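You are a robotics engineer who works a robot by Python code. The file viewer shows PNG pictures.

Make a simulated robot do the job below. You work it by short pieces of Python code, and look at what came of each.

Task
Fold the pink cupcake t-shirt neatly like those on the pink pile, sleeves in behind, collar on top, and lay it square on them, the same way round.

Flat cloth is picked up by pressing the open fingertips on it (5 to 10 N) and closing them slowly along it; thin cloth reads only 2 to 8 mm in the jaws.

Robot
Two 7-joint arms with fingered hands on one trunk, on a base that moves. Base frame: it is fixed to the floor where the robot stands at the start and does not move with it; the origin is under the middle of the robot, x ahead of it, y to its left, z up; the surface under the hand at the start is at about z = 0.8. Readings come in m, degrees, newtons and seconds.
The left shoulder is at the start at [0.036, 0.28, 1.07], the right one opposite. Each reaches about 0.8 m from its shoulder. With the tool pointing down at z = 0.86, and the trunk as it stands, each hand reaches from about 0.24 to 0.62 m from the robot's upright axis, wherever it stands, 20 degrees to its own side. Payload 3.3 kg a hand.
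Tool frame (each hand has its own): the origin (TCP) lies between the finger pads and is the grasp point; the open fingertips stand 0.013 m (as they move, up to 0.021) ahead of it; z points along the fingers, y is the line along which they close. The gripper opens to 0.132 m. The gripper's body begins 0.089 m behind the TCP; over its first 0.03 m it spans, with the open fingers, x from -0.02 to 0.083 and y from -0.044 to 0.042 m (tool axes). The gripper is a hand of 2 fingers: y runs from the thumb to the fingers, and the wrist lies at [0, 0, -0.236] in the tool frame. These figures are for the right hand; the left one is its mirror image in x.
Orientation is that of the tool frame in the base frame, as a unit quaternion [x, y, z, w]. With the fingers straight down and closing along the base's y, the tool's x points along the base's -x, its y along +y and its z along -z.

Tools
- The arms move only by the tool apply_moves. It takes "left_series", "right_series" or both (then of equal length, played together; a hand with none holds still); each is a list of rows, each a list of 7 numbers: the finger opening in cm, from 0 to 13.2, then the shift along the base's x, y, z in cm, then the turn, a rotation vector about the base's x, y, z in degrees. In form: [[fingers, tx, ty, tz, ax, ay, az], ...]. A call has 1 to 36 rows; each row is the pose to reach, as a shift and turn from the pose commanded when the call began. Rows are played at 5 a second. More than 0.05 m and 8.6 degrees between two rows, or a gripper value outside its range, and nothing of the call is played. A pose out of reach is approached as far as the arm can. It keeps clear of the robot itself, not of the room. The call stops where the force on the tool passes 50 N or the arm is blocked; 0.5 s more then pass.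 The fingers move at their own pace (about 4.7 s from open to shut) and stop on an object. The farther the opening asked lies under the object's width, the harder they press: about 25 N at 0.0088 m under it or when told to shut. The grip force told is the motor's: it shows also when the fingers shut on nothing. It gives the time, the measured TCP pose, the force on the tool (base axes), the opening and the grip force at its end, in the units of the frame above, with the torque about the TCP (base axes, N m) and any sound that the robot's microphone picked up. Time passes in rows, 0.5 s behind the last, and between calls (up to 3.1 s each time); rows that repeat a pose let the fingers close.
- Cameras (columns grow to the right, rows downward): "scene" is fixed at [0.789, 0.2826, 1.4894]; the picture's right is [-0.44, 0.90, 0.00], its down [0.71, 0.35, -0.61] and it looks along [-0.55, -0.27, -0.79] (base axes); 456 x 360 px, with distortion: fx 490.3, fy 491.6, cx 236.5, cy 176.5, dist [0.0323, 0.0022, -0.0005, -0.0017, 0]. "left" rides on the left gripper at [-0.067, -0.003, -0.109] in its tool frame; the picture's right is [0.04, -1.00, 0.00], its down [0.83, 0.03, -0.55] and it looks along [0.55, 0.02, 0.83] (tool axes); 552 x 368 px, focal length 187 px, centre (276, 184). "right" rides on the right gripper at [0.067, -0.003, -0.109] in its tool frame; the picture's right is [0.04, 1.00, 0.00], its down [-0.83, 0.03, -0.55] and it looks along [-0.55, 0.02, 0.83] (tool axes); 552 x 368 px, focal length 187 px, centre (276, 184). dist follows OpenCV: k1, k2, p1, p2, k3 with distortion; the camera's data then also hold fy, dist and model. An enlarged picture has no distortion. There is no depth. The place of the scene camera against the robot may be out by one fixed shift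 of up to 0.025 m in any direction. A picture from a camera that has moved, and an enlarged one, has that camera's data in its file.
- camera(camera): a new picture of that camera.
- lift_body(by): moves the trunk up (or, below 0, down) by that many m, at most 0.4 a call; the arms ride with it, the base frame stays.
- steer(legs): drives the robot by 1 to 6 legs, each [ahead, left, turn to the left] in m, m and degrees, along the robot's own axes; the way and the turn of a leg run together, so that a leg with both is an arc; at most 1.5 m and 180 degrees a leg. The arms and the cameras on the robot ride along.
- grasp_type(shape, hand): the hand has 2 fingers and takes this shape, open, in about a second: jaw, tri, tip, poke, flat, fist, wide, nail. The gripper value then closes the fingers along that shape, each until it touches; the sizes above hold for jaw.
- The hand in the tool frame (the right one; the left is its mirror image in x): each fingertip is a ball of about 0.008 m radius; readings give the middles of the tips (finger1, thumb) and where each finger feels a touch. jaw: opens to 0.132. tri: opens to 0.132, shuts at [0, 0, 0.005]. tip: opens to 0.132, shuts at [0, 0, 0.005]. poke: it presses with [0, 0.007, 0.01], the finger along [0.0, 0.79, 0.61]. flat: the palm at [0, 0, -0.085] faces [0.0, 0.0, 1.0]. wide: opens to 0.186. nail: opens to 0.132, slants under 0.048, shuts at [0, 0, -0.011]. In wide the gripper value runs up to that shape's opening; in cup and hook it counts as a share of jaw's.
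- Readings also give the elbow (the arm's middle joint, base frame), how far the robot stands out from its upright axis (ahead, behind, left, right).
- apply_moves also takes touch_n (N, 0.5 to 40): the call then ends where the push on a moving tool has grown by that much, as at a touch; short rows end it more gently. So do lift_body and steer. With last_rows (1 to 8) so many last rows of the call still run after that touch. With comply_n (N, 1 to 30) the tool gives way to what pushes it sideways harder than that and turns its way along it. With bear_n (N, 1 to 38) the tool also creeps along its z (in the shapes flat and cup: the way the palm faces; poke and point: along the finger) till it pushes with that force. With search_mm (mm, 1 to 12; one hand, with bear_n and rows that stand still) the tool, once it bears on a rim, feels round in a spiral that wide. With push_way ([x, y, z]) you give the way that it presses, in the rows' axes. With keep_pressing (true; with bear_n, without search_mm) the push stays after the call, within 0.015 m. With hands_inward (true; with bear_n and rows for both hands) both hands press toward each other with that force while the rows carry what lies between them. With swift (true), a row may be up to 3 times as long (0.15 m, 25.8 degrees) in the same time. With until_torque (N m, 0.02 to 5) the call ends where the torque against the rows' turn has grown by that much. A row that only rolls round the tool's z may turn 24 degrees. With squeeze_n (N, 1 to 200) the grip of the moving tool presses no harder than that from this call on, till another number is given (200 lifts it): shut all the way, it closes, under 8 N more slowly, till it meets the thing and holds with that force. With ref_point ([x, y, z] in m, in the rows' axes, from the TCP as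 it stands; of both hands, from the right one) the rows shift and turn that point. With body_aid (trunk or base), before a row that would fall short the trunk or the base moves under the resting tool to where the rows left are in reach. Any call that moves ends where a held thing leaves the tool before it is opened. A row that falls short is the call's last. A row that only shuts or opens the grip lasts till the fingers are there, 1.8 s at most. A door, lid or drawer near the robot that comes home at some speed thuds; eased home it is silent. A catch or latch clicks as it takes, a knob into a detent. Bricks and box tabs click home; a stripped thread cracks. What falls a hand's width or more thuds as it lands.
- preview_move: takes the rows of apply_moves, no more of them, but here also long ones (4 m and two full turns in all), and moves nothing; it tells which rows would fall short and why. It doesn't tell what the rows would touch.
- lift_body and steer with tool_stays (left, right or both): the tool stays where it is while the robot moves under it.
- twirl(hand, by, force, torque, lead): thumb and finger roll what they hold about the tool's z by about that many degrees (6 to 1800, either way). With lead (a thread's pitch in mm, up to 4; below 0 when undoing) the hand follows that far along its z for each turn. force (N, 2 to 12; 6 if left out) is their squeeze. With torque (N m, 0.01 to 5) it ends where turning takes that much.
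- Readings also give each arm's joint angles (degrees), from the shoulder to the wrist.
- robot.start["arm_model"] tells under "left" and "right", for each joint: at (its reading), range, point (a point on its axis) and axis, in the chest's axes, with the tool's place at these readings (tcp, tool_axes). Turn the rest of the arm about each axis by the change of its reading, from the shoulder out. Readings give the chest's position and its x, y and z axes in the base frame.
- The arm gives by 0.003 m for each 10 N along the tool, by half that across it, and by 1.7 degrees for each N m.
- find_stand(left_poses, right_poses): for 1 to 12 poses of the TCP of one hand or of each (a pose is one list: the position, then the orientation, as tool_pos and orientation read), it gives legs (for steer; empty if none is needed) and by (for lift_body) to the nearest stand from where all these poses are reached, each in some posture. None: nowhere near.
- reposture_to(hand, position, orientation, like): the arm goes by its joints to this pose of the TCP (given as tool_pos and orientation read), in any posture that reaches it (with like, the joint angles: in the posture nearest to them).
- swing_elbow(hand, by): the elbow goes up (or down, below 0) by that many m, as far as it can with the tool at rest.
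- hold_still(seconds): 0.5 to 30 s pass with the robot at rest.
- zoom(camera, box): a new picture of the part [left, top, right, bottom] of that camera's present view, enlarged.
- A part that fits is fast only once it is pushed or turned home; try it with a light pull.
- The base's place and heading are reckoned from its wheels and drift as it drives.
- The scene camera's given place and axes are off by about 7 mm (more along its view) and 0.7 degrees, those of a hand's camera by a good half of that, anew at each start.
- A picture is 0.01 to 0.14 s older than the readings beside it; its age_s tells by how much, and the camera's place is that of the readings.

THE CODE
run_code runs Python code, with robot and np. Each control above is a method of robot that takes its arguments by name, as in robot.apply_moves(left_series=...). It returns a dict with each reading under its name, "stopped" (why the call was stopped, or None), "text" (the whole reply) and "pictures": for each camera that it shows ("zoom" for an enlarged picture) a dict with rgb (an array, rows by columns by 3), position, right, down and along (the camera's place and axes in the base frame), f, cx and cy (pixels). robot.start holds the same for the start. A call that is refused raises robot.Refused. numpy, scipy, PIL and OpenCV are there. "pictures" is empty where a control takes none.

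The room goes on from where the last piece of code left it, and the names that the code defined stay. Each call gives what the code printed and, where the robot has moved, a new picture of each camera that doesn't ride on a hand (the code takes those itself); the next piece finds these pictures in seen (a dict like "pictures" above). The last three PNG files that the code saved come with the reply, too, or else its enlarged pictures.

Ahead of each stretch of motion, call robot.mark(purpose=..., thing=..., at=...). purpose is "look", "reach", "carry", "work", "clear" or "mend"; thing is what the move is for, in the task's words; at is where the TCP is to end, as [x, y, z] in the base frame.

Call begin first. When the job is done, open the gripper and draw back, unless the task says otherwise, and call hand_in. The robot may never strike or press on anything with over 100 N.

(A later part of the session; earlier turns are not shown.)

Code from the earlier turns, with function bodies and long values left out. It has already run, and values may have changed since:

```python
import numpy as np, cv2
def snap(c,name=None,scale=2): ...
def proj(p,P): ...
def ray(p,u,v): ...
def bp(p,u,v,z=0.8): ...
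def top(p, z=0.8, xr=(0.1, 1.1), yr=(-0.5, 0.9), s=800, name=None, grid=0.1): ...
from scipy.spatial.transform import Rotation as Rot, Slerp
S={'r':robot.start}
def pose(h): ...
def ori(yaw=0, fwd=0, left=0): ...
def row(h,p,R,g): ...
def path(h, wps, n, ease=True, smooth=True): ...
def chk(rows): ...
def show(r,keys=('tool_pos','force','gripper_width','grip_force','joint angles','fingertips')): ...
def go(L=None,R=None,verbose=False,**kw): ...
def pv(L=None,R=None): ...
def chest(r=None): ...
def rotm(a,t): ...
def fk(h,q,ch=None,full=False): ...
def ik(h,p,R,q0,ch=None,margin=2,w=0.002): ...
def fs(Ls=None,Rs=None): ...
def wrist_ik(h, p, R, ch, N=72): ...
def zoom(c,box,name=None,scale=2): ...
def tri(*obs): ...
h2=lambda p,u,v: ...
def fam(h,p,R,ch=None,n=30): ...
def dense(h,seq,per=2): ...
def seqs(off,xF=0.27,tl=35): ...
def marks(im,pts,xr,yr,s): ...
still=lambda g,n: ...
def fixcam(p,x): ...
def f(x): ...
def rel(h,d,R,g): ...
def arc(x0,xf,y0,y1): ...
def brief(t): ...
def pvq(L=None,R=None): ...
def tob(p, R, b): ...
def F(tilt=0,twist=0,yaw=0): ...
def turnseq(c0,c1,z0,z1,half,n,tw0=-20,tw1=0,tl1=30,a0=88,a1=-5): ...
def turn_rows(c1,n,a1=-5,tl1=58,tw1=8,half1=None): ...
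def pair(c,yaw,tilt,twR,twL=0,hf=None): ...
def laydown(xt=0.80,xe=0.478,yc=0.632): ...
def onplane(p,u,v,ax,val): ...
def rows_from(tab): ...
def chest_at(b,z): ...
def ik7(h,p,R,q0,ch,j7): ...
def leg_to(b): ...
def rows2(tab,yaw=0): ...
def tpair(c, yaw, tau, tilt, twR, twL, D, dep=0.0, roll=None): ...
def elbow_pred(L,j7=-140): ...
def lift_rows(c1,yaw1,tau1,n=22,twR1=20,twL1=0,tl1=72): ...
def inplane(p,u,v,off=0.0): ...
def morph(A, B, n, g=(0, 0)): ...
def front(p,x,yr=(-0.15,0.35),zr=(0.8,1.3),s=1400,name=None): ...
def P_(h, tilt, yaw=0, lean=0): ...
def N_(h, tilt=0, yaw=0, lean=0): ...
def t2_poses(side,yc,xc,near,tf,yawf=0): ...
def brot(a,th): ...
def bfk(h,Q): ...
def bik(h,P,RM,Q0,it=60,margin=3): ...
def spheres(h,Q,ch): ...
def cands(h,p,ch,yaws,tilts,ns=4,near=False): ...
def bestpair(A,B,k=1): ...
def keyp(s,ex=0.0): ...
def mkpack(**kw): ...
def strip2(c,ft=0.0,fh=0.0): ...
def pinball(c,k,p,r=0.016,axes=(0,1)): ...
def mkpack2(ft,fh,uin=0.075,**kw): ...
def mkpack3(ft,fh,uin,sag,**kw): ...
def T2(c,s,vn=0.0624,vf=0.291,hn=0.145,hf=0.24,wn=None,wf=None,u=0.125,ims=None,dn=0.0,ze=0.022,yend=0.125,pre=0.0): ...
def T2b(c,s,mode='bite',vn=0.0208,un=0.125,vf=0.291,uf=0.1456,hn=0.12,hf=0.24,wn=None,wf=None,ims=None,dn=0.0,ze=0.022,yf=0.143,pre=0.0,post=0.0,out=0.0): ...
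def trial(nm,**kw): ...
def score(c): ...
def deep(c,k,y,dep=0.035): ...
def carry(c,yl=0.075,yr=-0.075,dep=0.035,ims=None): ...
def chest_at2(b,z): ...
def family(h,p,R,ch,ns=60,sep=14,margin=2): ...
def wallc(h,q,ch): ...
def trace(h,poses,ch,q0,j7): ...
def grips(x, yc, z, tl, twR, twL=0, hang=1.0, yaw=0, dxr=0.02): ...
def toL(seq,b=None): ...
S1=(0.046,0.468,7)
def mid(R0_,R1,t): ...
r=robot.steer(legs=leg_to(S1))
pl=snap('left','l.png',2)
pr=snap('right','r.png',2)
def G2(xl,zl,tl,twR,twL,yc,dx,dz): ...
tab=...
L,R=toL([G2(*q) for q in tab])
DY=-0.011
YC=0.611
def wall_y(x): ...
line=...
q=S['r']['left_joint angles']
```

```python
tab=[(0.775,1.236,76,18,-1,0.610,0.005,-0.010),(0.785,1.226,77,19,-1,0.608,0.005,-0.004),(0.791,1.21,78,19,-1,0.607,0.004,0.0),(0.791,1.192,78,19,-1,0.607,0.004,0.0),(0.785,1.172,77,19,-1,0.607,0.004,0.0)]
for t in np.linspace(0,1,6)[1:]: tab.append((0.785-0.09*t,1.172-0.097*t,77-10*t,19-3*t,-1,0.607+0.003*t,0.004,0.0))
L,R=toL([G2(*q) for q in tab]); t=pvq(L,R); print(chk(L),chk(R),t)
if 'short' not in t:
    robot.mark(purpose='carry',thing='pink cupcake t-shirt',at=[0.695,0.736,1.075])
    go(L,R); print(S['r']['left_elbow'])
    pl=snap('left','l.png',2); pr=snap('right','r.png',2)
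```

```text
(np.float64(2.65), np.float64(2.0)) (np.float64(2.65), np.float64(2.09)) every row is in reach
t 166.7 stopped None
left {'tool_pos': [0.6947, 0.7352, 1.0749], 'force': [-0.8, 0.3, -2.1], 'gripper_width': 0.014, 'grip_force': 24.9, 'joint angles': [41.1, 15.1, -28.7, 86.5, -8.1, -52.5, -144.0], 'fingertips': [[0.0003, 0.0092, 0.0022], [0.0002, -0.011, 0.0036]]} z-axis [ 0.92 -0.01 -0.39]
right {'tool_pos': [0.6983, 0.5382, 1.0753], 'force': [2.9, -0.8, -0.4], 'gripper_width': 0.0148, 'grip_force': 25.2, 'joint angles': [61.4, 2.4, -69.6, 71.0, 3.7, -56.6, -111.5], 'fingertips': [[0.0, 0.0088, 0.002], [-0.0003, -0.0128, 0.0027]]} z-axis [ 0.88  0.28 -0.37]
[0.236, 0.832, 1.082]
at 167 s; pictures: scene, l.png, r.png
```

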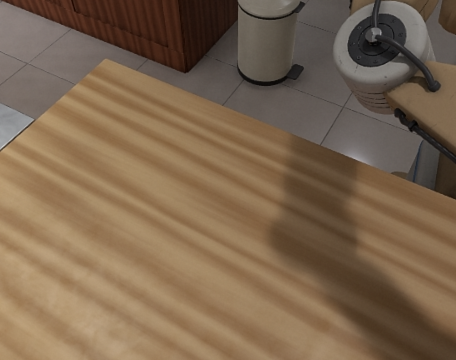

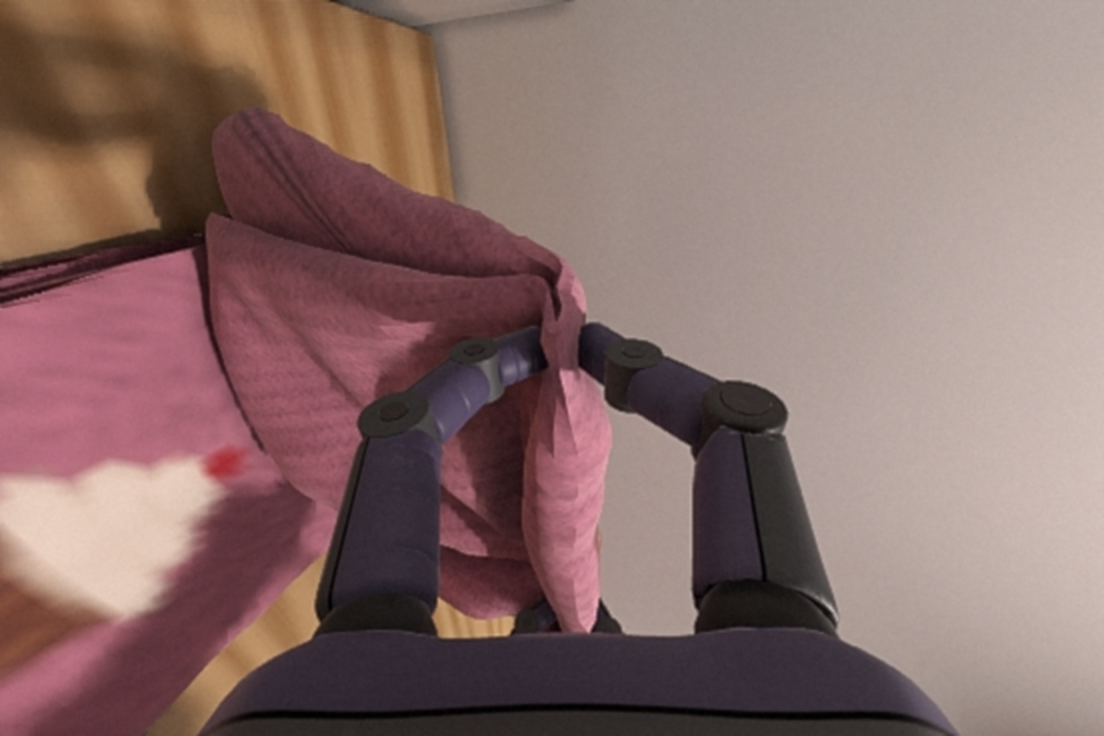

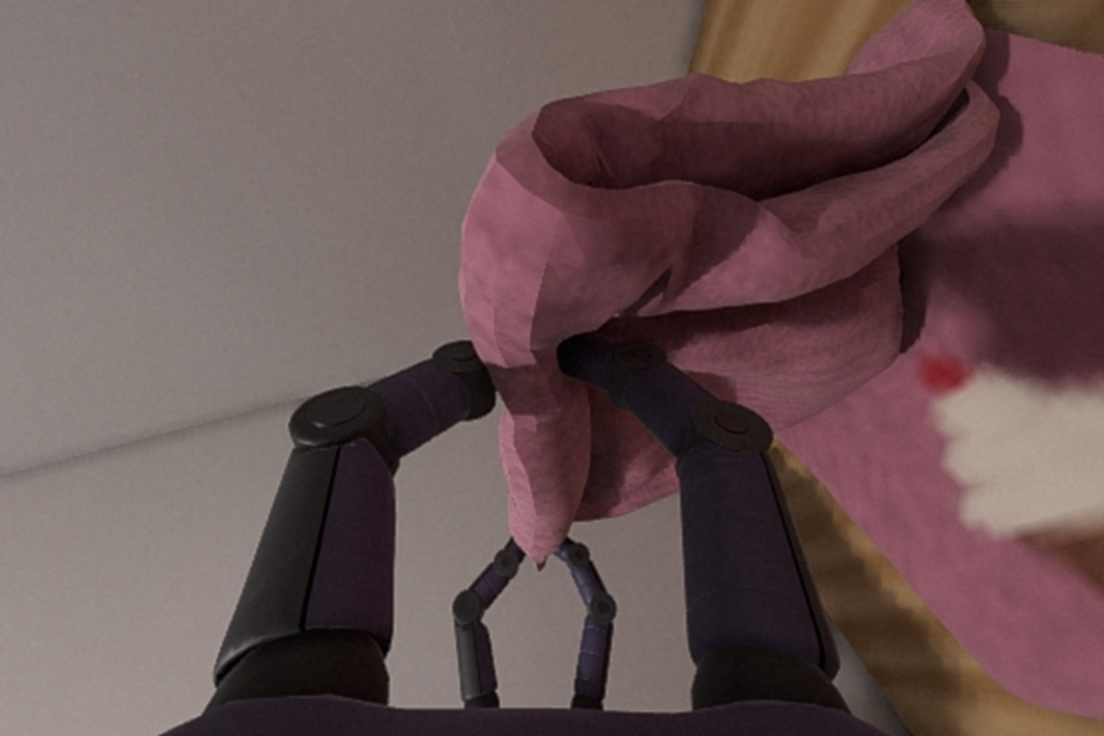

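```python
print(S['r']['left_tool_pos'],S['r']['right_tool_pos'],S['r']['robot x, y, heading'])
print('hem left',onplane(pl,210,215,2,0.85),'pile left top edge',onplane(pl,190,250,2,0.833),onplane(pl,5,305,2,0.833))
print('top left shoulder',onplane(pl,245,108,2,0.86))
print('hem right',onplane(pr,972,82,2,0.85),'pile right edge',onplane(pr,990,30,2,0.833),onplane(pr,1100,55,2,0.833))
print('top right shoulder',onplane(pr,950,2,2,0.86))
print('pile cherry',tri(h2(pl,225,465),h2(pr,943,372)))
print('pile near-left by right cam',onplane(pr,985,680,2,0.83),onplane(pr,1050,710,2,0.83),onplane(pr,1100,712,2,0.83))
print('pile right by left cam',onplane(pl,320,555,2,0.831),onplane(pl,150,730,2,0.831))
```

```text
[0.6947, 0.7352, 1.0749] [0.6983, 0.5382, 1.0753] [0.0488, 0.4645, 6.2]
hem left [0.727 0.764 0.85 ] pile left top edge [0.716 0.746 0.833] [0.641 0.744 0.833]
top left shoulder [0.766 0.814 0.86 ]
hem right [0.742 0.483 0.85 ] pile right edge [0.757 0.468 0.833] [0.714 0.469 0.833]
top right shoulder [0.766 0.459 0.86 ]
pile cherry (array([0.6642, 0.6104, 0.8314]), array([0.0029, 0.0029]))
pile near-left by right cam [0.508 0.761 0.83 ] [0.493 0.736 0.83 ] [0.493 0.71  0.83 ]
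pile right by left cam [0.681 0.471 0.831] [0.55  0.475 0.831]
at 167 s; pictures: none, as the robot has not moved
```

```python
robot.mark(purpose='carry',thing='pink cupcake t-shirt',at=[0.695,0.736,1.075])
r=robot.steer(legs=leg_to((0.005,0.405,15)),tool_stays='both'); S['r']=r; show(r); print(r['robot x, y, heading'],r['left_elbow'])
pl0=pose('left')[0]
tab=[]
for t in np.linspace(0,1,12)[1:]:
    tab.append((0.695-0.195*t,1.075-0.19*t,67-6*t,16-7*t,-1,0.610-0.014*np.sin(np.pi*t**0.8),0.004,0.0))
L,R=toL([G2(*q) for q in tab]); t=pvq(L,R); print(chk(L),chk(R),t); print(elbow_pred(L).round(3)[::2])
pl=snap('left','l.png',2); pr=snap('right','r.png',2)
```

```text
t 169.2 stopped None
left {'tool_pos': [0.6967, 0.7352, 1.0751], 'force': [-0.4, 0.2, -2.4], 'gripper_width': 0.014, 'grip_force': 24.9, 'joint angles': [59.9, 4.0, -30.3, 47.2, -14.5, -30.6, -147.4], 'fingertips': [[0.0003, 0.0092, 0.0022], [0.0002, -0.011, 0.0036]]} z-axis [ 0.92 -0.02 -0.39]
right {'tool_pos': [0.6995, 0.5383, 1.0749], 'force': [2.5, 0.1, -0.5], 'gripper_width': 0.0148, 'grip_force': 25.5, 'joint angles': [64.9, 0.2, -67.8, 56.8, 4.1, -53.0, -109.8], 'fingertips': [[0.0, 0.0088, 0.002], [-0.0003, -0.0128, 0.0027]]} z-axis [ 0.88  0.28 -0.38]
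[0.006, 0.4085, 15.0] [0.206, 0.758, 1.154]
(np.float64(2.67), np.float64(0.67)) (np.float64(2.6), np.float64(0.88)) every row is in reach
[[0.195 0.773 1.138]
 [0.165 0.784 1.102]
 [0.133 0.794 1.075]
 [0.101 0.805 1.057]
 [0.07  0.815 1.045]
 [0.04  0.825 1.038]]
at 170 s; pictures: scene, l.png, r.png
```

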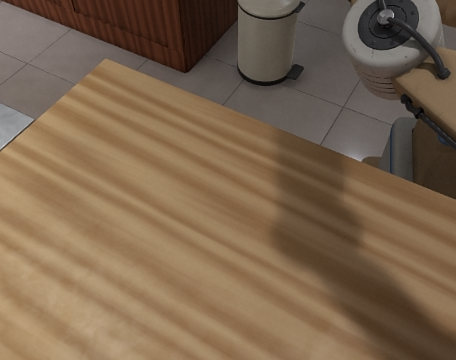

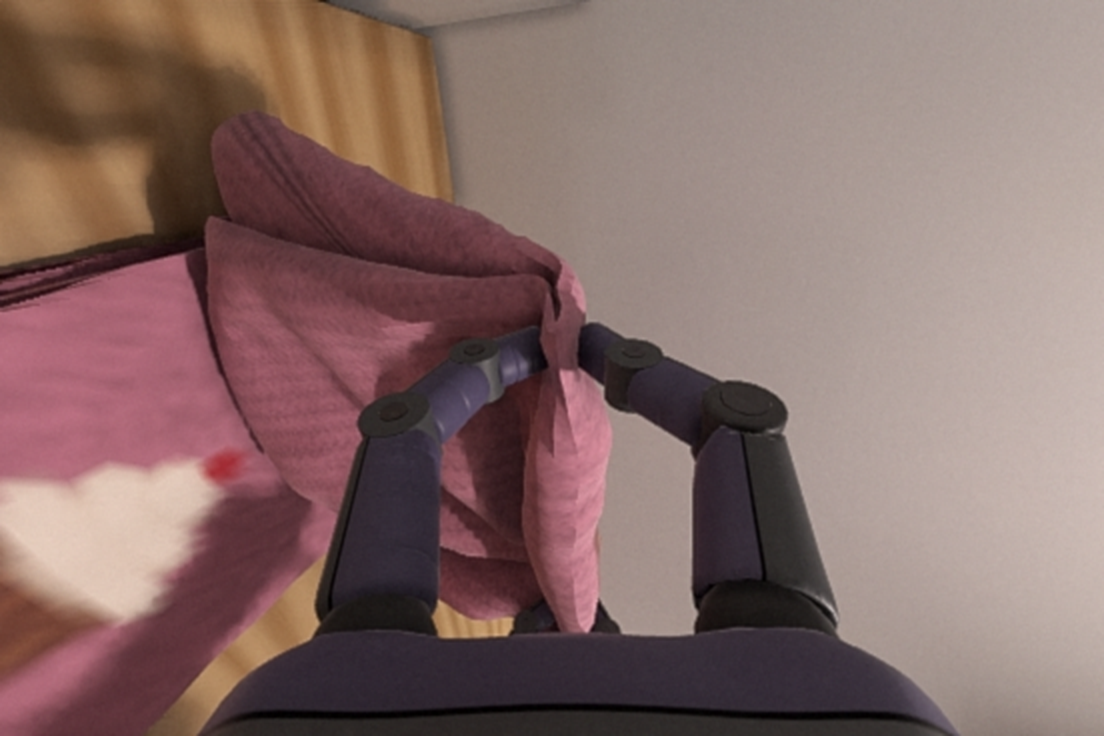

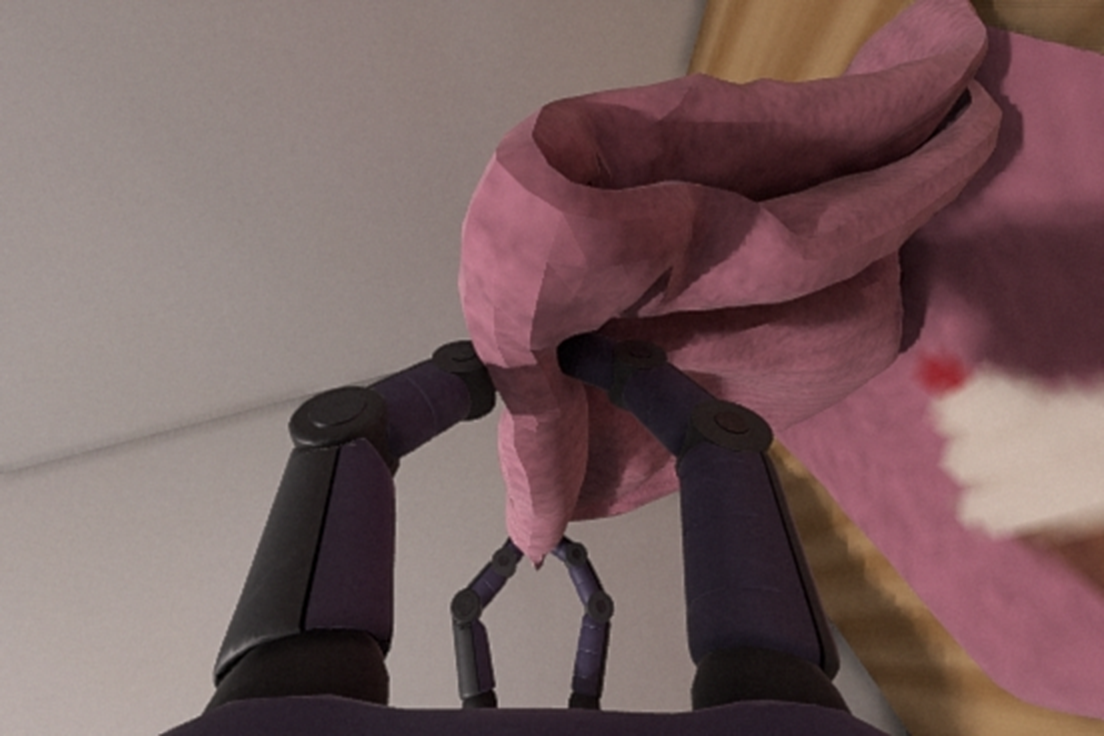

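```python
tab=[]
for t in np.linspace(0,1,12)[1:]:
    tab.append((0.696-0.176*t,1.075-0.177*t,67-6*t,16-7*t,-1,0.610-0.014*np.sin(np.pi*t**0.8*0.92),0.004,0.0))
L,R=toL([G2(*q) for q in tab]); t=pvq(L,R); print(chk(L),chk(R),t)
if 'short' not in t:
    robot.mark(purpose='carry',thing='pink cupcake t-shirt',at=[0.52,0.733,0.898])
    go(L,R); print(S['r']['left_elbow'])
    pl=snap('left','l.png',2); pr=snap('right','r.png',2)
```

```text
(np.float64(2.39), np.float64(0.67)) (np.float64(2.32), np.float64(0.88)) every row is in reach
t 172.4 stopped None
left {'tool_pos': [0.5177, 0.7318, 0.8984], 'force': [-0.4, 0.0, -2.2], 'gripper_width': 0.0137, 'grip_force': 25.0, 'joint angles': [21.1, 20.8, -35.4, 86.8, -2.9, -34.4, -146.6], 'fingertips': [[0.0003, 0.0092, 0.0022], [0.0002, -0.011, 0.0036]]} z-axis [ 0.88 -0.02 -0.48]
right {'tool_pos': [0.5228, 0.5335, 0.8977], 'force': [2.6, 0.3, 0.0], 'gripper_width': 0.0146, 'grip_force': 25.2, 'joint angles': [51.9, -4.1, -103.3, 66.0, 31.1, -74.4, -99.1], 'fingertips': [[0.0, 0.0088, 0.002], [-0.0003, -0.0128, 0.0027]]} z-axis [ 0.87  0.15 -0.48]
[0.046, 0.8, 1.029]
at 173 s; pictures: scene, l.png, r.png
```

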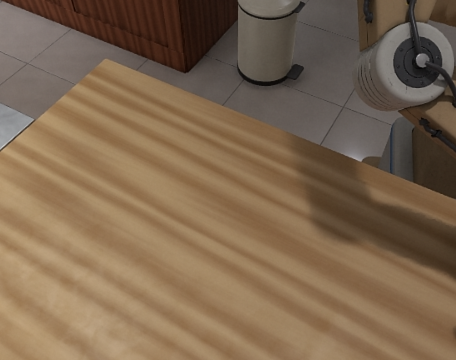

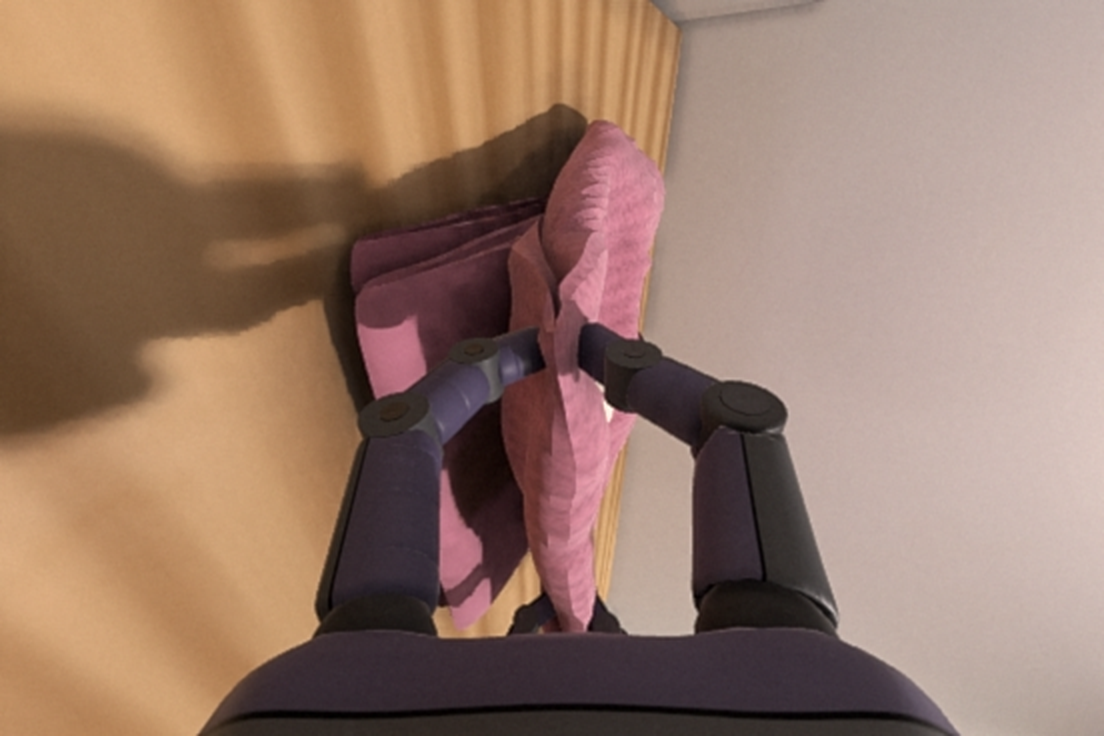

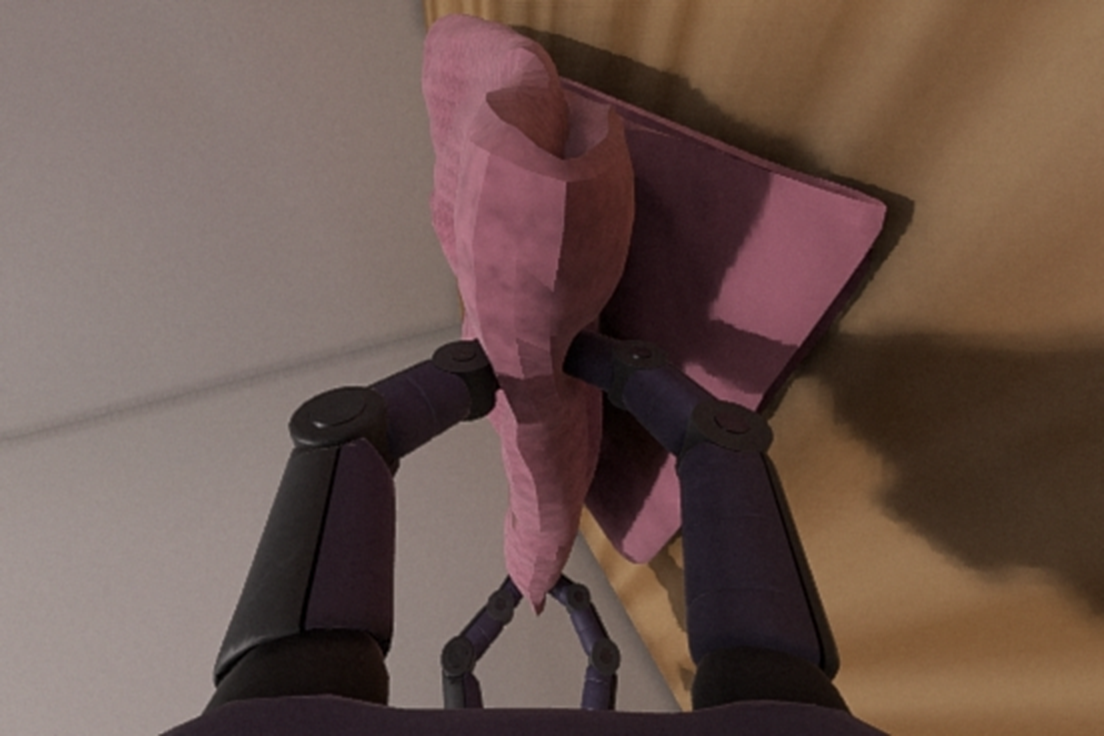

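```python
print('near-left',tri(h2(pl,358,296),h2(pr,640,562)),onplane(pl,358,296,2,0.827))
print('near-right',tri(h2(pr,884,210),h2(pl,462,628)),onplane(pr,884,210,2,0.827))
print('near edge pts',onplane(pl,372,390,2,0.827),onplane(pr,765,405,2,0.827))
print('left edge',onplane(pl,440,262,2,0.83),onplane(pl,352,245,2,0.806),onplane(pl,530,200,2,0.806))
print('right edge',onplane(pr,770,172,2,0.83),onplane(pr,625,118,2,0.83))
print('shoulder L',[onplane(pl,600,122,2,z) for z in (0.85,0.87)],'shoulder R',[onplane(pr,460,15,2,z) for z in (0.85,0.87)])
print('crest R corner',[onplane(pr,520,160,2,z) for z in (0.89,0.9,0.91)],onplane(pr,565,180,0,0.495),onplane(pr,470,150,0,0.495))
```

```text
near-left (array([0.4994, 0.7479, 0.8262]), array([0.002, 0.002])) [0.501 0.748 0.827]
near-right (array([0.4882, 0.4834, 0.8232]), array([0.0035, 0.0035])) [0.483 0.482 0.827]
near edge pts [0.493 0.71  0.827] [0.482 0.554 0.827]
left edge [0.541 0.748 0.83 ] [0.519 0.759 0.806] [0.656 0.752 0.806]
right edge [0.515 0.481 0.83 ] [0.589 0.479 0.83 ]
shoulder L [array([0.67 , 0.794, 0.85 ]), array([0.622, 0.796, 0.87 ])] shoulder R [array([0.734, 0.449, 0.85 ]), array([0.674, 0.449, 0.87 ])]
crest R corner [array([0.565, 0.485, 0.89 ]), array([0.543, 0.479, 0.9  ]), array([0.521, 0.473, 0.91 ])] [0.495 0.47  0.914] [0.495 0.464 0.929]
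at 173 s; pictures: none, as the robot has not moved
```

```python
S3=(0.012,0.497,33)
def emu(p,R,b,zc):
    c1,C1=chest_at2(b,zc); c0,C0=chest(); M=C0@C1.T
    return c0+M@(np.array(p)-c1), Rot.from_matrix(M)*R
def seqrows(h,seq,per=3): return dense(h,seq,per)
pre=(np.array([0.70,0.66,0.97]),P_('right',58,55))
for yw,tl in ((58,60),(52,64),(60,66)):
    far=[(np.array([0.765,0.727,0.89]),P_('right',tl,yw)),(np.array([0.765,0.727,0.852]),P_('right',tl,yw)),(np.array([0.755,0.61,0.98]),P_('right',58,52)),(np.array([0.735,0.495,1.10]),P_('right',58,45)),(np.array([0.778,0.727,0.862]),P_('right',tl,yw))]
    seq=[(np.array([0.46,0.53,0.88]),F(60,9)),(np.array([0.52,0.46,1.0]),F(60,9))]+[emu(*pre,S3,1.07)]+[emu(*f,S3,1.07) for f in far]
    R=dense('right',seq,4); print(yw,tl,len(R),robot.preview_move(right_series=[[float(x) for x in q] for q in R])['text'][:600])
print('pre now',emu(*pre,S3,1.07)[0])
q=S['r']['left_joint angles']
for b,z in (((0.006,0.4085,15),1.17),((0.006,0.4085,15),1.07),((0.009,0.45,24),1.07),(S3,1.07)):
    print(b,z); trace('left',[((0.495,0.736,0.86),F(60,-1))],chest_at2(b,z),q,-146)
print('lift'); 
for j7 in (-146,-120):
    trace('left',[((0.495+0.03*t,0.736-0.125*t,0.86+0.125*t),F(60+5*t,-1,-18*t)) for t in (0,0.25,0.5,0.75,1)],chest_at2(S3,1.07),q,j7)
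```

```text
58 60 32 every row is in reach
right fingertips at the last pose, as now bent (base frame): [[0.81, 0.384, 1.122], [0.798, 0.401, 1.121]]
52 64 32 every row is in reach
right fingertips at the last pose, as now bent (base frame): [[0.81, 0.384, 1.123], [0.799, 0.402, 1.122]]
60 66 32 every row is in reach
right fingertips at the last pose, as now bent (base frame): [[0.811, 0.385, 1.123], [0.797, 0.401, 1.122]]
pre now [0.7011791  0.34894934 1.22402334]
(0.006, 0.4085, 15) 1.17
   [0.495 0.736 0.86 ] [  18.   18.  -19.  105.  -19.  -51. -146.] err 0.000 elbow [0.04 0.79 0.91] wall 0.076
(0.006, 0.4085, 15) 1.07
   [0.495 0.736 0.86 ] [  30.  -13.   19.  114.  -65.  -76. -146.] err 0.000 elbow [0.12 0.67 0.82] wall 0.078
(0.009, 0.45, 24) 1.07
   [0.495 0.736 0.86 ] [  32.   -2.  -17.  107.  -34.  -70. -146.] err 0.000 elbow [0.08 0.77 0.82] wall 0.078
(0.012, 0.497, 33) 1.07
   [0.495 0.736 0.86 ] [  39.   -6.  -38.   97.  -20.  -67. -146.] err 0.000 elbow [0.07 0.81 0.85] wall 0.053
lift
   [0.495 0.736 0.86 ] [  39.   -6.  -38.   97.  -20.  -67. -146.] err 0.000 elbow [0.07 0.81 0.85] wall 0.053
   [0.502 0.705 0.891] [  41.  -12.  -34.   96.  -27.  -68. -146.] err 0.000 elbow [0.09 0.79 0.86] wall 0.073
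   [0.51  0.674 0.922] [  43.  -18.  -30.   94.  -34.  -69. -146.] err 0.000 elbow [0.11 0.77 0.87] wall 0.093
   [0.518 0.642 0.954] [  47.  -23.  -26.   90.  -40.  -70. -145.] err 0.000 elbow [0.12 0.75 0.89] wall 0.110
   [0.525 0.611 0.985] [  57.  -23.  -28.   84.  -50.  -64. -131.] err 0.000 elbow [0.15 0.77 0.93] wall 0.095
   [0.495 0.736 0.86 ] [  50.    2.  -48.   96.  -32.  -63. -120.] err 0.000 elbow [0.08 0.86 0.88] wall 0.002
   [0.502 0.705 0.891] [  51.   -4.  -43.   95.  -39.  -63. -120.] err 0.000 elbow [0.1  0.84 0.89] wall 0.021
   [0.51  0.674 0.922] [  54.   -9.  -39.   93.  -46.  -63. -120.] err 0.000 elbow [0.12 0.82 0.9 ] wall 0.040
   [0.518 0.642 0.954] [  57.  -14.  -36.   89.  -50.  -62. -120.] err 0.000 elbow [0.13 0.81 0.92] wall 0.057
   [0.525 0.611 0.985] [  62.  -19.  -33.   84.  -53.  -60. -120.] err 0.000 elbow [0.15 0.79 0.94] wall 0.071
at 174 s; pictures: scene
```

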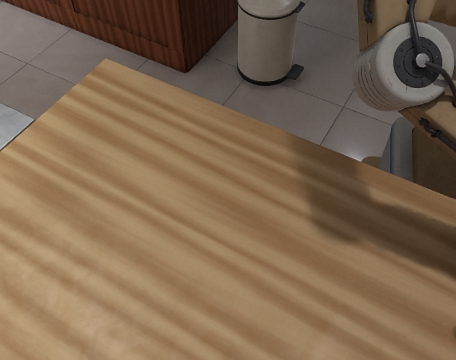

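```python
tab=[(0.508,0.883,60.5,9,-1,0.609,0.006,0.001),(0.499,0.870,60,9,-1,0.611,0.008,0.002),(0.493,0.861,60,9,-1,0.612,0.009,0.002)]
L,R=toL([G2(*q) for q in tab])
pR=np.array([0.502,0.5395,0.863]); RR=F(60,9); ax=np.array([0.985,0.17,0])
for g in (1.9,2.4,2.9,3.2): R.append(row('right',pR,RR,g)); L.append(L[2])
for d,dz in ((0.008,0),(0.022,0),(0.038,0.001),(0.052,0.004),(0.062,0.014)): R.append(row('right',pR-ax*d+[0,0,dz],RR,3.4)); L.append(L[2])
robot.mark(purpose='carry',thing='pink cupcake t-shirt',at=[0.493,0.737,0.861])
print(chk(L),chk(R)); t=pvq(L,R); print(t)
if 'short' not in t:
    go(L,R); print(S['r']['left_elbow'])
    pl=snap('left','l.png',2); pr=snap('right','r.png',2)
```

```text
(np.float64(1.84), np.float64(0.73)) (np.float64(1.66), np.float64(0.69))
every row is in reach
t 177.7 stopped None
left {'tool_pos': [0.4936, 0.7377, 0.8615], 'force': [0.2, -0.4, -2.1], 'gripper_width': 0.0137, 'grip_force': 24.9, 'joint angles': [17.4, 22.5, -36.8, 85.1, -0.5, -30.1, -146.9], 'fingertips': [[0.0003, 0.0092, 0.0022], [0.0002, -0.011, 0.0036]]} z-axis [ 0.87 -0.02 -0.5 ]
right {'tool_pos': [0.4405, 0.5286, 0.8774], 'force': [2.5, 0.1, 0.0], 'gripper_width': 0.033, 'grip_force': 0.0, 'joint angles': [51.9, -7.9, -120.0, 73.3, 45.6, -87.1, -97.8], 'fingertips': [[0.0001, 0.0256, 0.0047], [0.0005, -0.0263, 0.0051]]} z-axis [ 0.86  0.16 -0.49]
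[0.027, 0.803, 1.024]
at 178 s; pictures: scene, l.png, r.png
```

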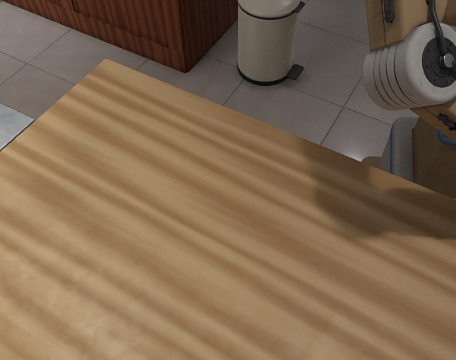

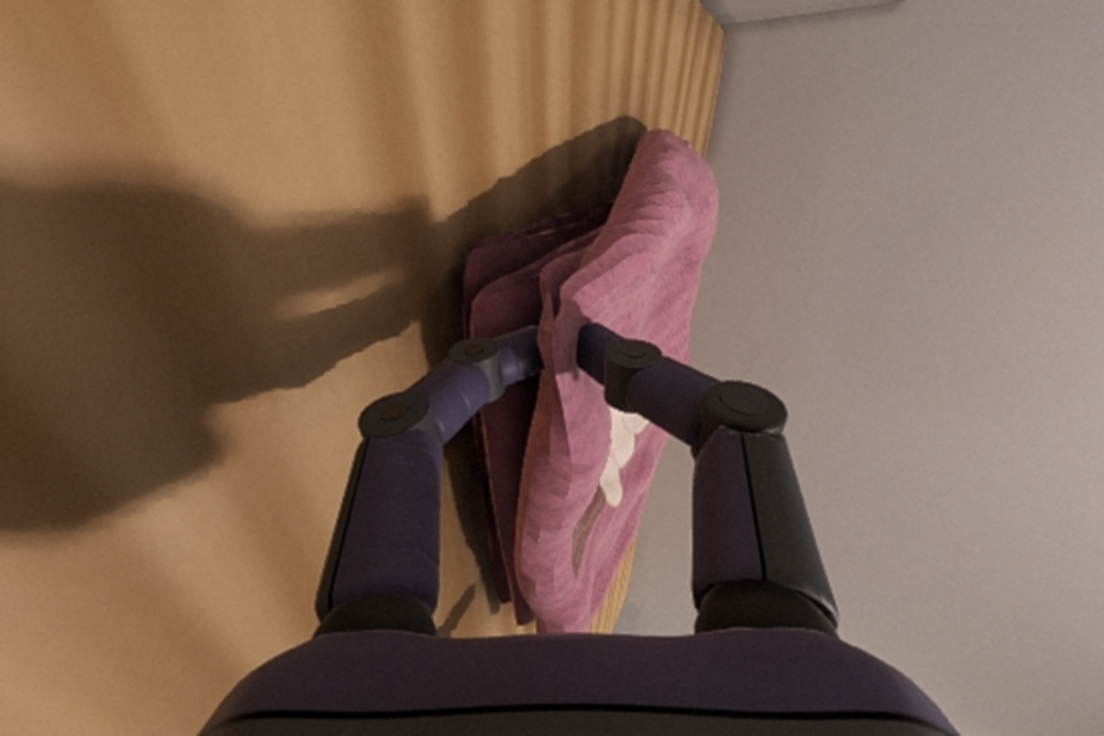

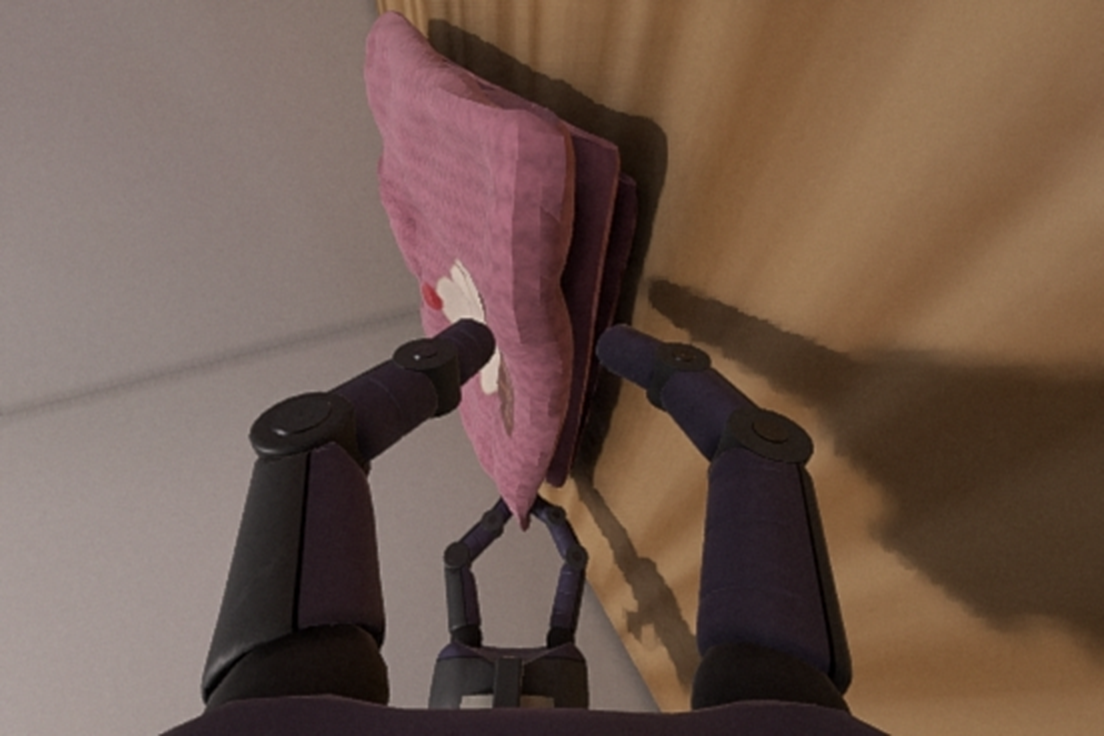

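```python
pre=(np.array([0.685,0.635,1.01]),P_('right',52,52))
pp,Rp=tob(*pre,S3); pp=pp+[0,0,0.21]; print(pp)
p0_,R0_=pose('right')
R=path('right',[(0.3,np.array([0.47,0.485,0.99]),mid(R0_,Rp,0.25),3.8),(1,pp,Rp,4.3)],17)
t=pvq(None,R); print(chk(R),t)
if 'short' not in t:
    robot.mark(purpose='mend',thing='left sleeve fold of the pink cupcake t-shirt',at=[float(x) for x in pre[0]])
    go(None,R)
    r=robot.lift_body(by=-0.205,tool_stays='left'); S['r']=r; show(r); print(r['left_elbow'],r['right_elbow'],r['chest position'],r['stands out'])
```

```text
[0.68890538 0.33177736 1.22      ]
(np.float64(3.53), np.float64(8.52)) right hand would fall short: row 11, 12, 13, 14, 15, 16, 17 (row 11: the arm would meet the robot's body; short by 0.016 m and 4.0 degrees; another posture of the arm rea
at 178 s; pictures: scene
```

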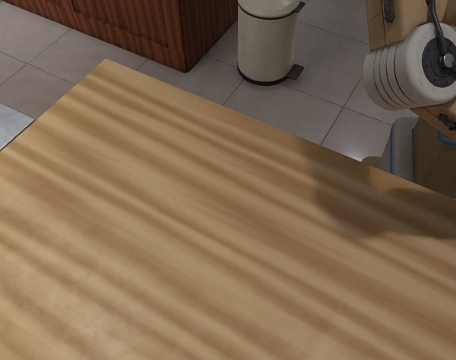

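```python
res={}
for nm,tl,yw,m,pm,n in (('a',58,55,0.0,(0.52,0.46,1.0),20),('b',58,55,0.1,(0.52,0.44,1.04),20),('c',52,52,0.0,(0.52,0.46,1.0),20),('d',62,55,0.12,(0.53,0.44,1.04),19),('e',62,55,0.25,(0.52,0.44,1.04),18)):
    pre=(np.array([0.70,0.65,1.0]),P_('right',tl,yw)); pp,Rp=tob(*pre,S3); pp=pp+[0,0,0.205]
    R=path('right',[(0.25,np.array(pm),mid(R0_,Rp,m),3.8),(1,pp,Rp,4.3)],n+2)
    res[nm]=R; print(nm,chk(R),robot.preview_move(right_series=[[float(x) for x in q] for q in R])['text'][:330])
```

```text
a (np.float64(2.79), np.float64(8.24)) every row is in reach
right fingertips at the last pose, as now bent (base frame): [[0.727, 0.324, 1.202], [0.696, 0.365, 1.202]]
b (np.float64(3.53), np.float64(7.42)) every row is in reach
right fingertips at the last pose, as now bent (base frame): [[0.727, 0.324, 1.202], [0.696, 0.365, 1.202]]
c (np.float64(2.79), np.float64(8.19)) every row is in reach
right fingertips at the last pose, as now bent (base frame): [[0.726, 0.323, 1.202], [0.697, 0.366, 1.202]]
d (np.float64(3.77), np.float64(7.56)) every row is in reach
right fingertips at the last pose, as now bent (base frame): [[0.727, 0.324, 1.202], [0.696, 0.365, 1.202]]
e (np.float64(3.87), np.float64(6.75)) every row is in reach
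right fingertips at the last pose, as now bent (base frame): [[0.727, 0.324, 1.202], [0.696, 0.365, 1.202]]
at 178 s; pictures: scene
```

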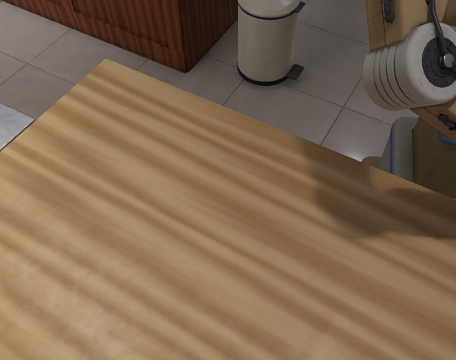

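```python
robot.mark(purpose='mend',thing='left sleeve fold of the pink cupcake t-shirt',at=[0.70,0.65,1.0])
go(None,res['b'])
if S['r']['stopped'] is None:
    r=robot.lift_body(by=-0.205,tool_stays='left'); S['r']=r; show(r); print(r['left_elbow'],r['right_elbow'],r['chest position'],r['stands out'])
```

```text
t 184.3 stopped None
left {'tool_pos': [0.4939, 0.7367, 0.8618], 'force': [0.0, -0.1, -1.9], 'gripper_width': 0.0137, 'grip_force': 24.7, 'joint angles': [17.2, 22.5, -36.8, 85.2, -0.4, -30.1, -147.0], 'fingertips': [[0.0003, 0.0092, 0.0022], [0.0002, -0.011, 0.0036]]} z-axis [ 0.87 -0.02 -0.5 ]
right {'tool_pos': [0.7084, 0.3429, 1.2046], 'force': [2.2, -0.6, 0.3], 'gripper_width': 0.0414, 'grip_force': 0.0, 'joint angles': [95.5, 40.7, -75.6, 78.1, -50.9, -13.5, -171.8], 'fingertips': [[-0.0002, 0.0288, 0.0056], [0.0002, -0.0298, 0.0053]]} z-axis [ 0.68  0.51 -0.53]
t 187.8 stopped None
left {'tool_pos': [0.4946, 0.7363, 0.8619], 'force': [0.0, -0.1, -2.1], 'gripper_width': 0.0137, 'grip_force': 25.3, 'joint angles': [35.1, 20.3, -12.6, 115.3, -63.7, -62.9, -103.9], 'fingertips': [[0.0003, 0.0092, 0.0022], [0.0002, -0.011, 0.0036]]} z-axis [ 0.87 -0.01 -0.5 ]
right {'tool_pos': [0.7084, 0.342, 0.9995], 'force': [2.4, -0.8, 0.6], 'gripper_width': 0.0414, 'grip_force': 0.2, 'joint angles': [99.4, 42.9, -75.6, 82.9, -51.9, -14.6, -169.1], 'fingertips': [[-0.0002, 0.0288, 0.0056], [0.0002, -0.0298, 0.0053]]} z-axis [ 0.68  0.51 -0.53]
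[0.101, 0.822, 0.854] [0.38, 0.034, 1.104] [0.0242, 0.4126, 1.0758] [0.69, 0.3, 0.44, 0.53]
at 188 s; pictures: scene
```

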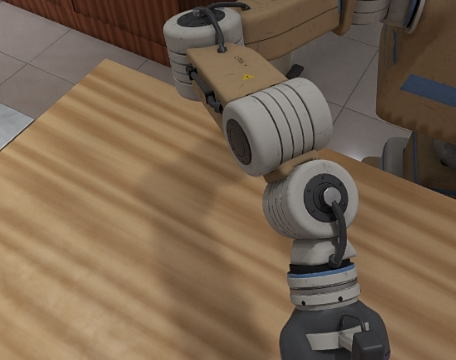

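```python
robot.mark(purpose='mend',thing='left sleeve fold of the pink cupcake t-shirt',at=[0.70,0.65,1.0])
r=robot.swing_elbow(hand='left',by=-0.05); S['r']=r; show(r); print(r['left_elbow'])
q=np.array(r['left_joint angles'])
for b in ((0.009,0.45,24),S3): trace('left',[(pose('left')[0],pose('left')[1])],chest_at2(b,1.075),q,q[6])
```

```text
t 188.8 stopped None
left {'tool_pos': [0.4949, 0.7351, 0.8608], 'force': [-0.3, -0.1, -2.4], 'gripper_width': 0.0137, 'grip_force': 24.6, 'joint angles': [30.9, 3.7, 4.6, 114.4, -70.7, -69.1, -120.2], 'fingertips': [[0.0003, 0.0092, 0.0022], [0.0002, -0.011, 0.0036]]} z-axis [ 0.86 -0.02 -0.5 ]
right {'tool_pos': [0.7083, 0.3416, 0.9991], 'force': [2.3, -0.6, 0.3], 'gripper_width': 0.0414, 'grip_force': 0.3, 'joint angles': [99.5, 42.9, -75.5, 82.9, -51.9, -14.6, -169.1], 'fingertips': [[-0.0002, 0.0288, 0.0056], [0.0002, -0.0298, 0.0053]]} z-axis [ 0.68  0.51 -0.53]
[0.111, 0.748, 0.828]
   [0.495 0.735 0.861] [  40.   10.  -29.  106.  -44.  -65. -120.] err 0.000 elbow [0.09 0.83 0.86] wall 0.034
   [0.495 0.735 0.861] [  50.    2.  -48.   96.  -31.  -62. -120.] err 0.000 elbow [0.08 0.86 0.88] wall 0.002
at 189 s; pictures: scene
```

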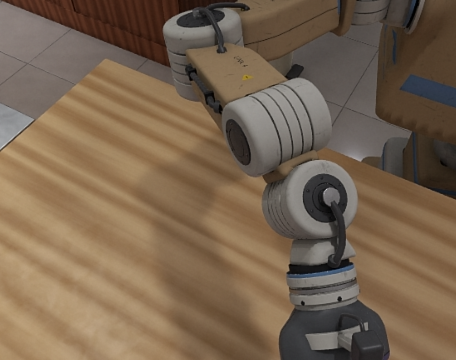

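```python
r=robot.steer(legs=leg_to((0.009,0.455,25)),tool_stays='left'); S['r']=r; show(r); print(r['robot x, y, heading'],r['left_elbow'],r['right_elbow'])
q=np.array(r['left_joint angles'])
trace('left',[(pose('left')[0],pose('left')[1])],chest_at2(S3,1.075),q,q[6])
pr=snap('right','r.png',2)
```

```text
t 191.1 stopped None
left {'tool_pos': [0.4959, 0.7334, 0.8619], 'force': [0.0, -0.5, -1.7], 'gripper_width': 0.0137, 'grip_force': 24.6, 'joint angles': [36.3, 3.3, -23.7, 106.1, -39.6, -68.2, -132.6], 'fingertips': [[0.0003, 0.0092, 0.0022], [0.0002, -0.011, 0.0036]]} z-axis [ 0.86 -0.02 -0.5 ]
right {'tool_pos': [0.713, 0.5075, 0.9993], 'force': [2.6, -0.3, 0.4], 'gripper_width': 0.0414, 'grip_force': 0.1, 'joint angles': [99.5, 42.9, -75.5, 83.0, -51.9, -14.6, -169.1], 'fingertips': [[-0.0002, 0.0288, 0.0056], [0.0002, -0.0298, 0.0053]]} z-axis [ 0.58  0.62 -0.53]
[0.0081, 0.4461, 24.7] [0.081, 0.802, 0.842] [0.441, 0.148, 1.103]
   [0.496 0.733 0.862] [  44.   -2.  -43.   96.  -27.  -65. -133.] err 0.000 elbow [0.08 0.84 0.87] wall 0.026
at 191 s; pictures: scene, r.png
```

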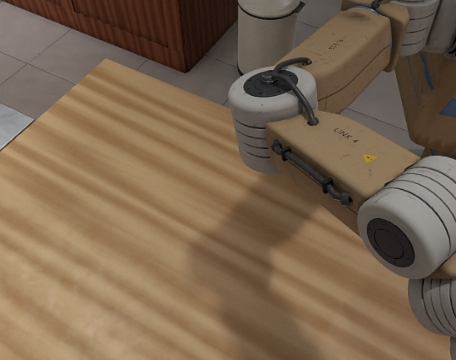

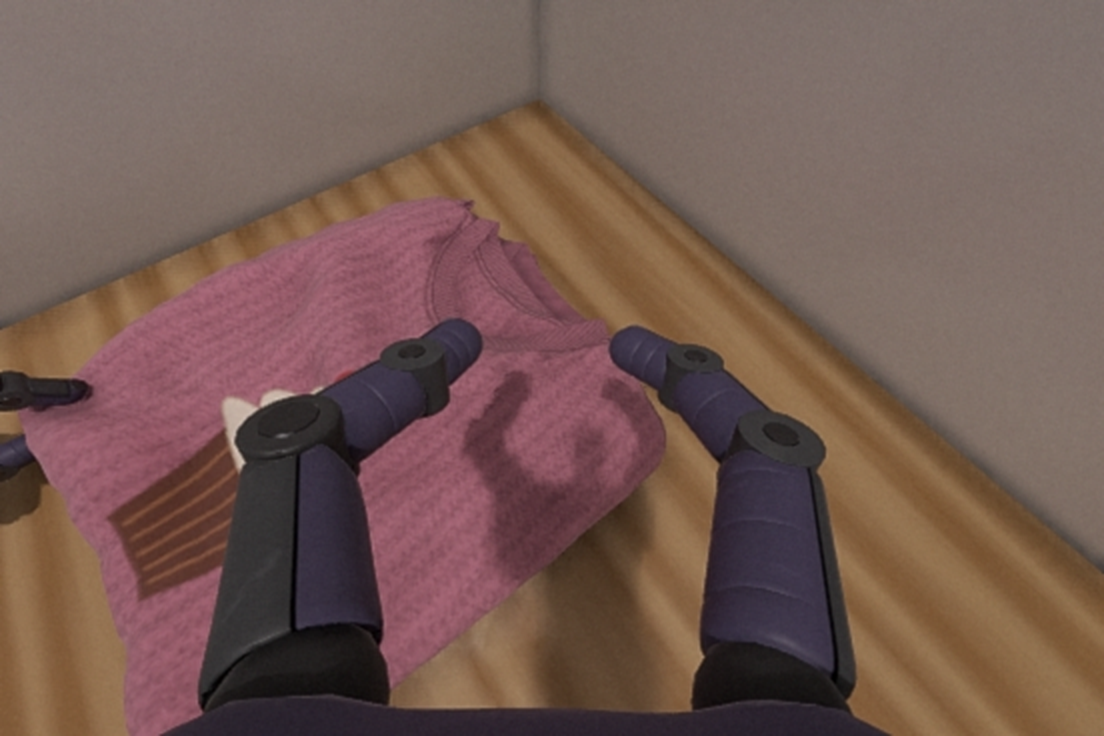

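```python
prA=pr
r=robot.steer(legs=leg_to(S3),tool_stays='left'); S['r']=r; show(r); print(r['robot x, y, heading'],r['left_elbow'],r['right_elbow'])
pr=snap('right','r.png',2); prB=pr
im=top(prA,0.858,(0.4,0.92),(0.38,0.88),1500,'a.png',0.05)
im=top(prB,0.858,(0.4,0.92),(0.38,0.88),1500,'b.png',0.05)
```

```text
t 193.0 stopped None
left {'tool_pos': [0.4971, 0.7304, 0.8628], 'force': [0.1, 0.0, -2.0], 'gripper_width': 0.0137, 'grip_force': 24.8, 'joint angles': [43.4, -2.6, -43.6, 97.5, -24.1, -66.2, -134.6], 'fingertips': [[0.0003, 0.0092, 0.0022], [0.0002, -0.011, 0.0036]]} z-axis [ 0.86 -0.03 -0.5 ]
right {'tool_pos': [0.7026, 0.6557, 0.9993], 'force': [2.6, 0.1, 0.1], 'gripper_width': 0.0414, 'grip_force': 0.0, 'joint angles': [99.4, 42.9, -75.5, 83.0, -51.9, -14.7, -169.1], 'fingertips': [[-0.0002, 0.0288, 0.0056], [0.0002, -0.0298, 0.0053]]} z-axis [ 0.49  0.69 -0.53]
[0.0104, 0.5013, 32.8] [0.075, 0.839, 0.864] [0.484, 0.262, 1.103]
at 193 s; pictures: scene, r.png, a.png, b.png
```

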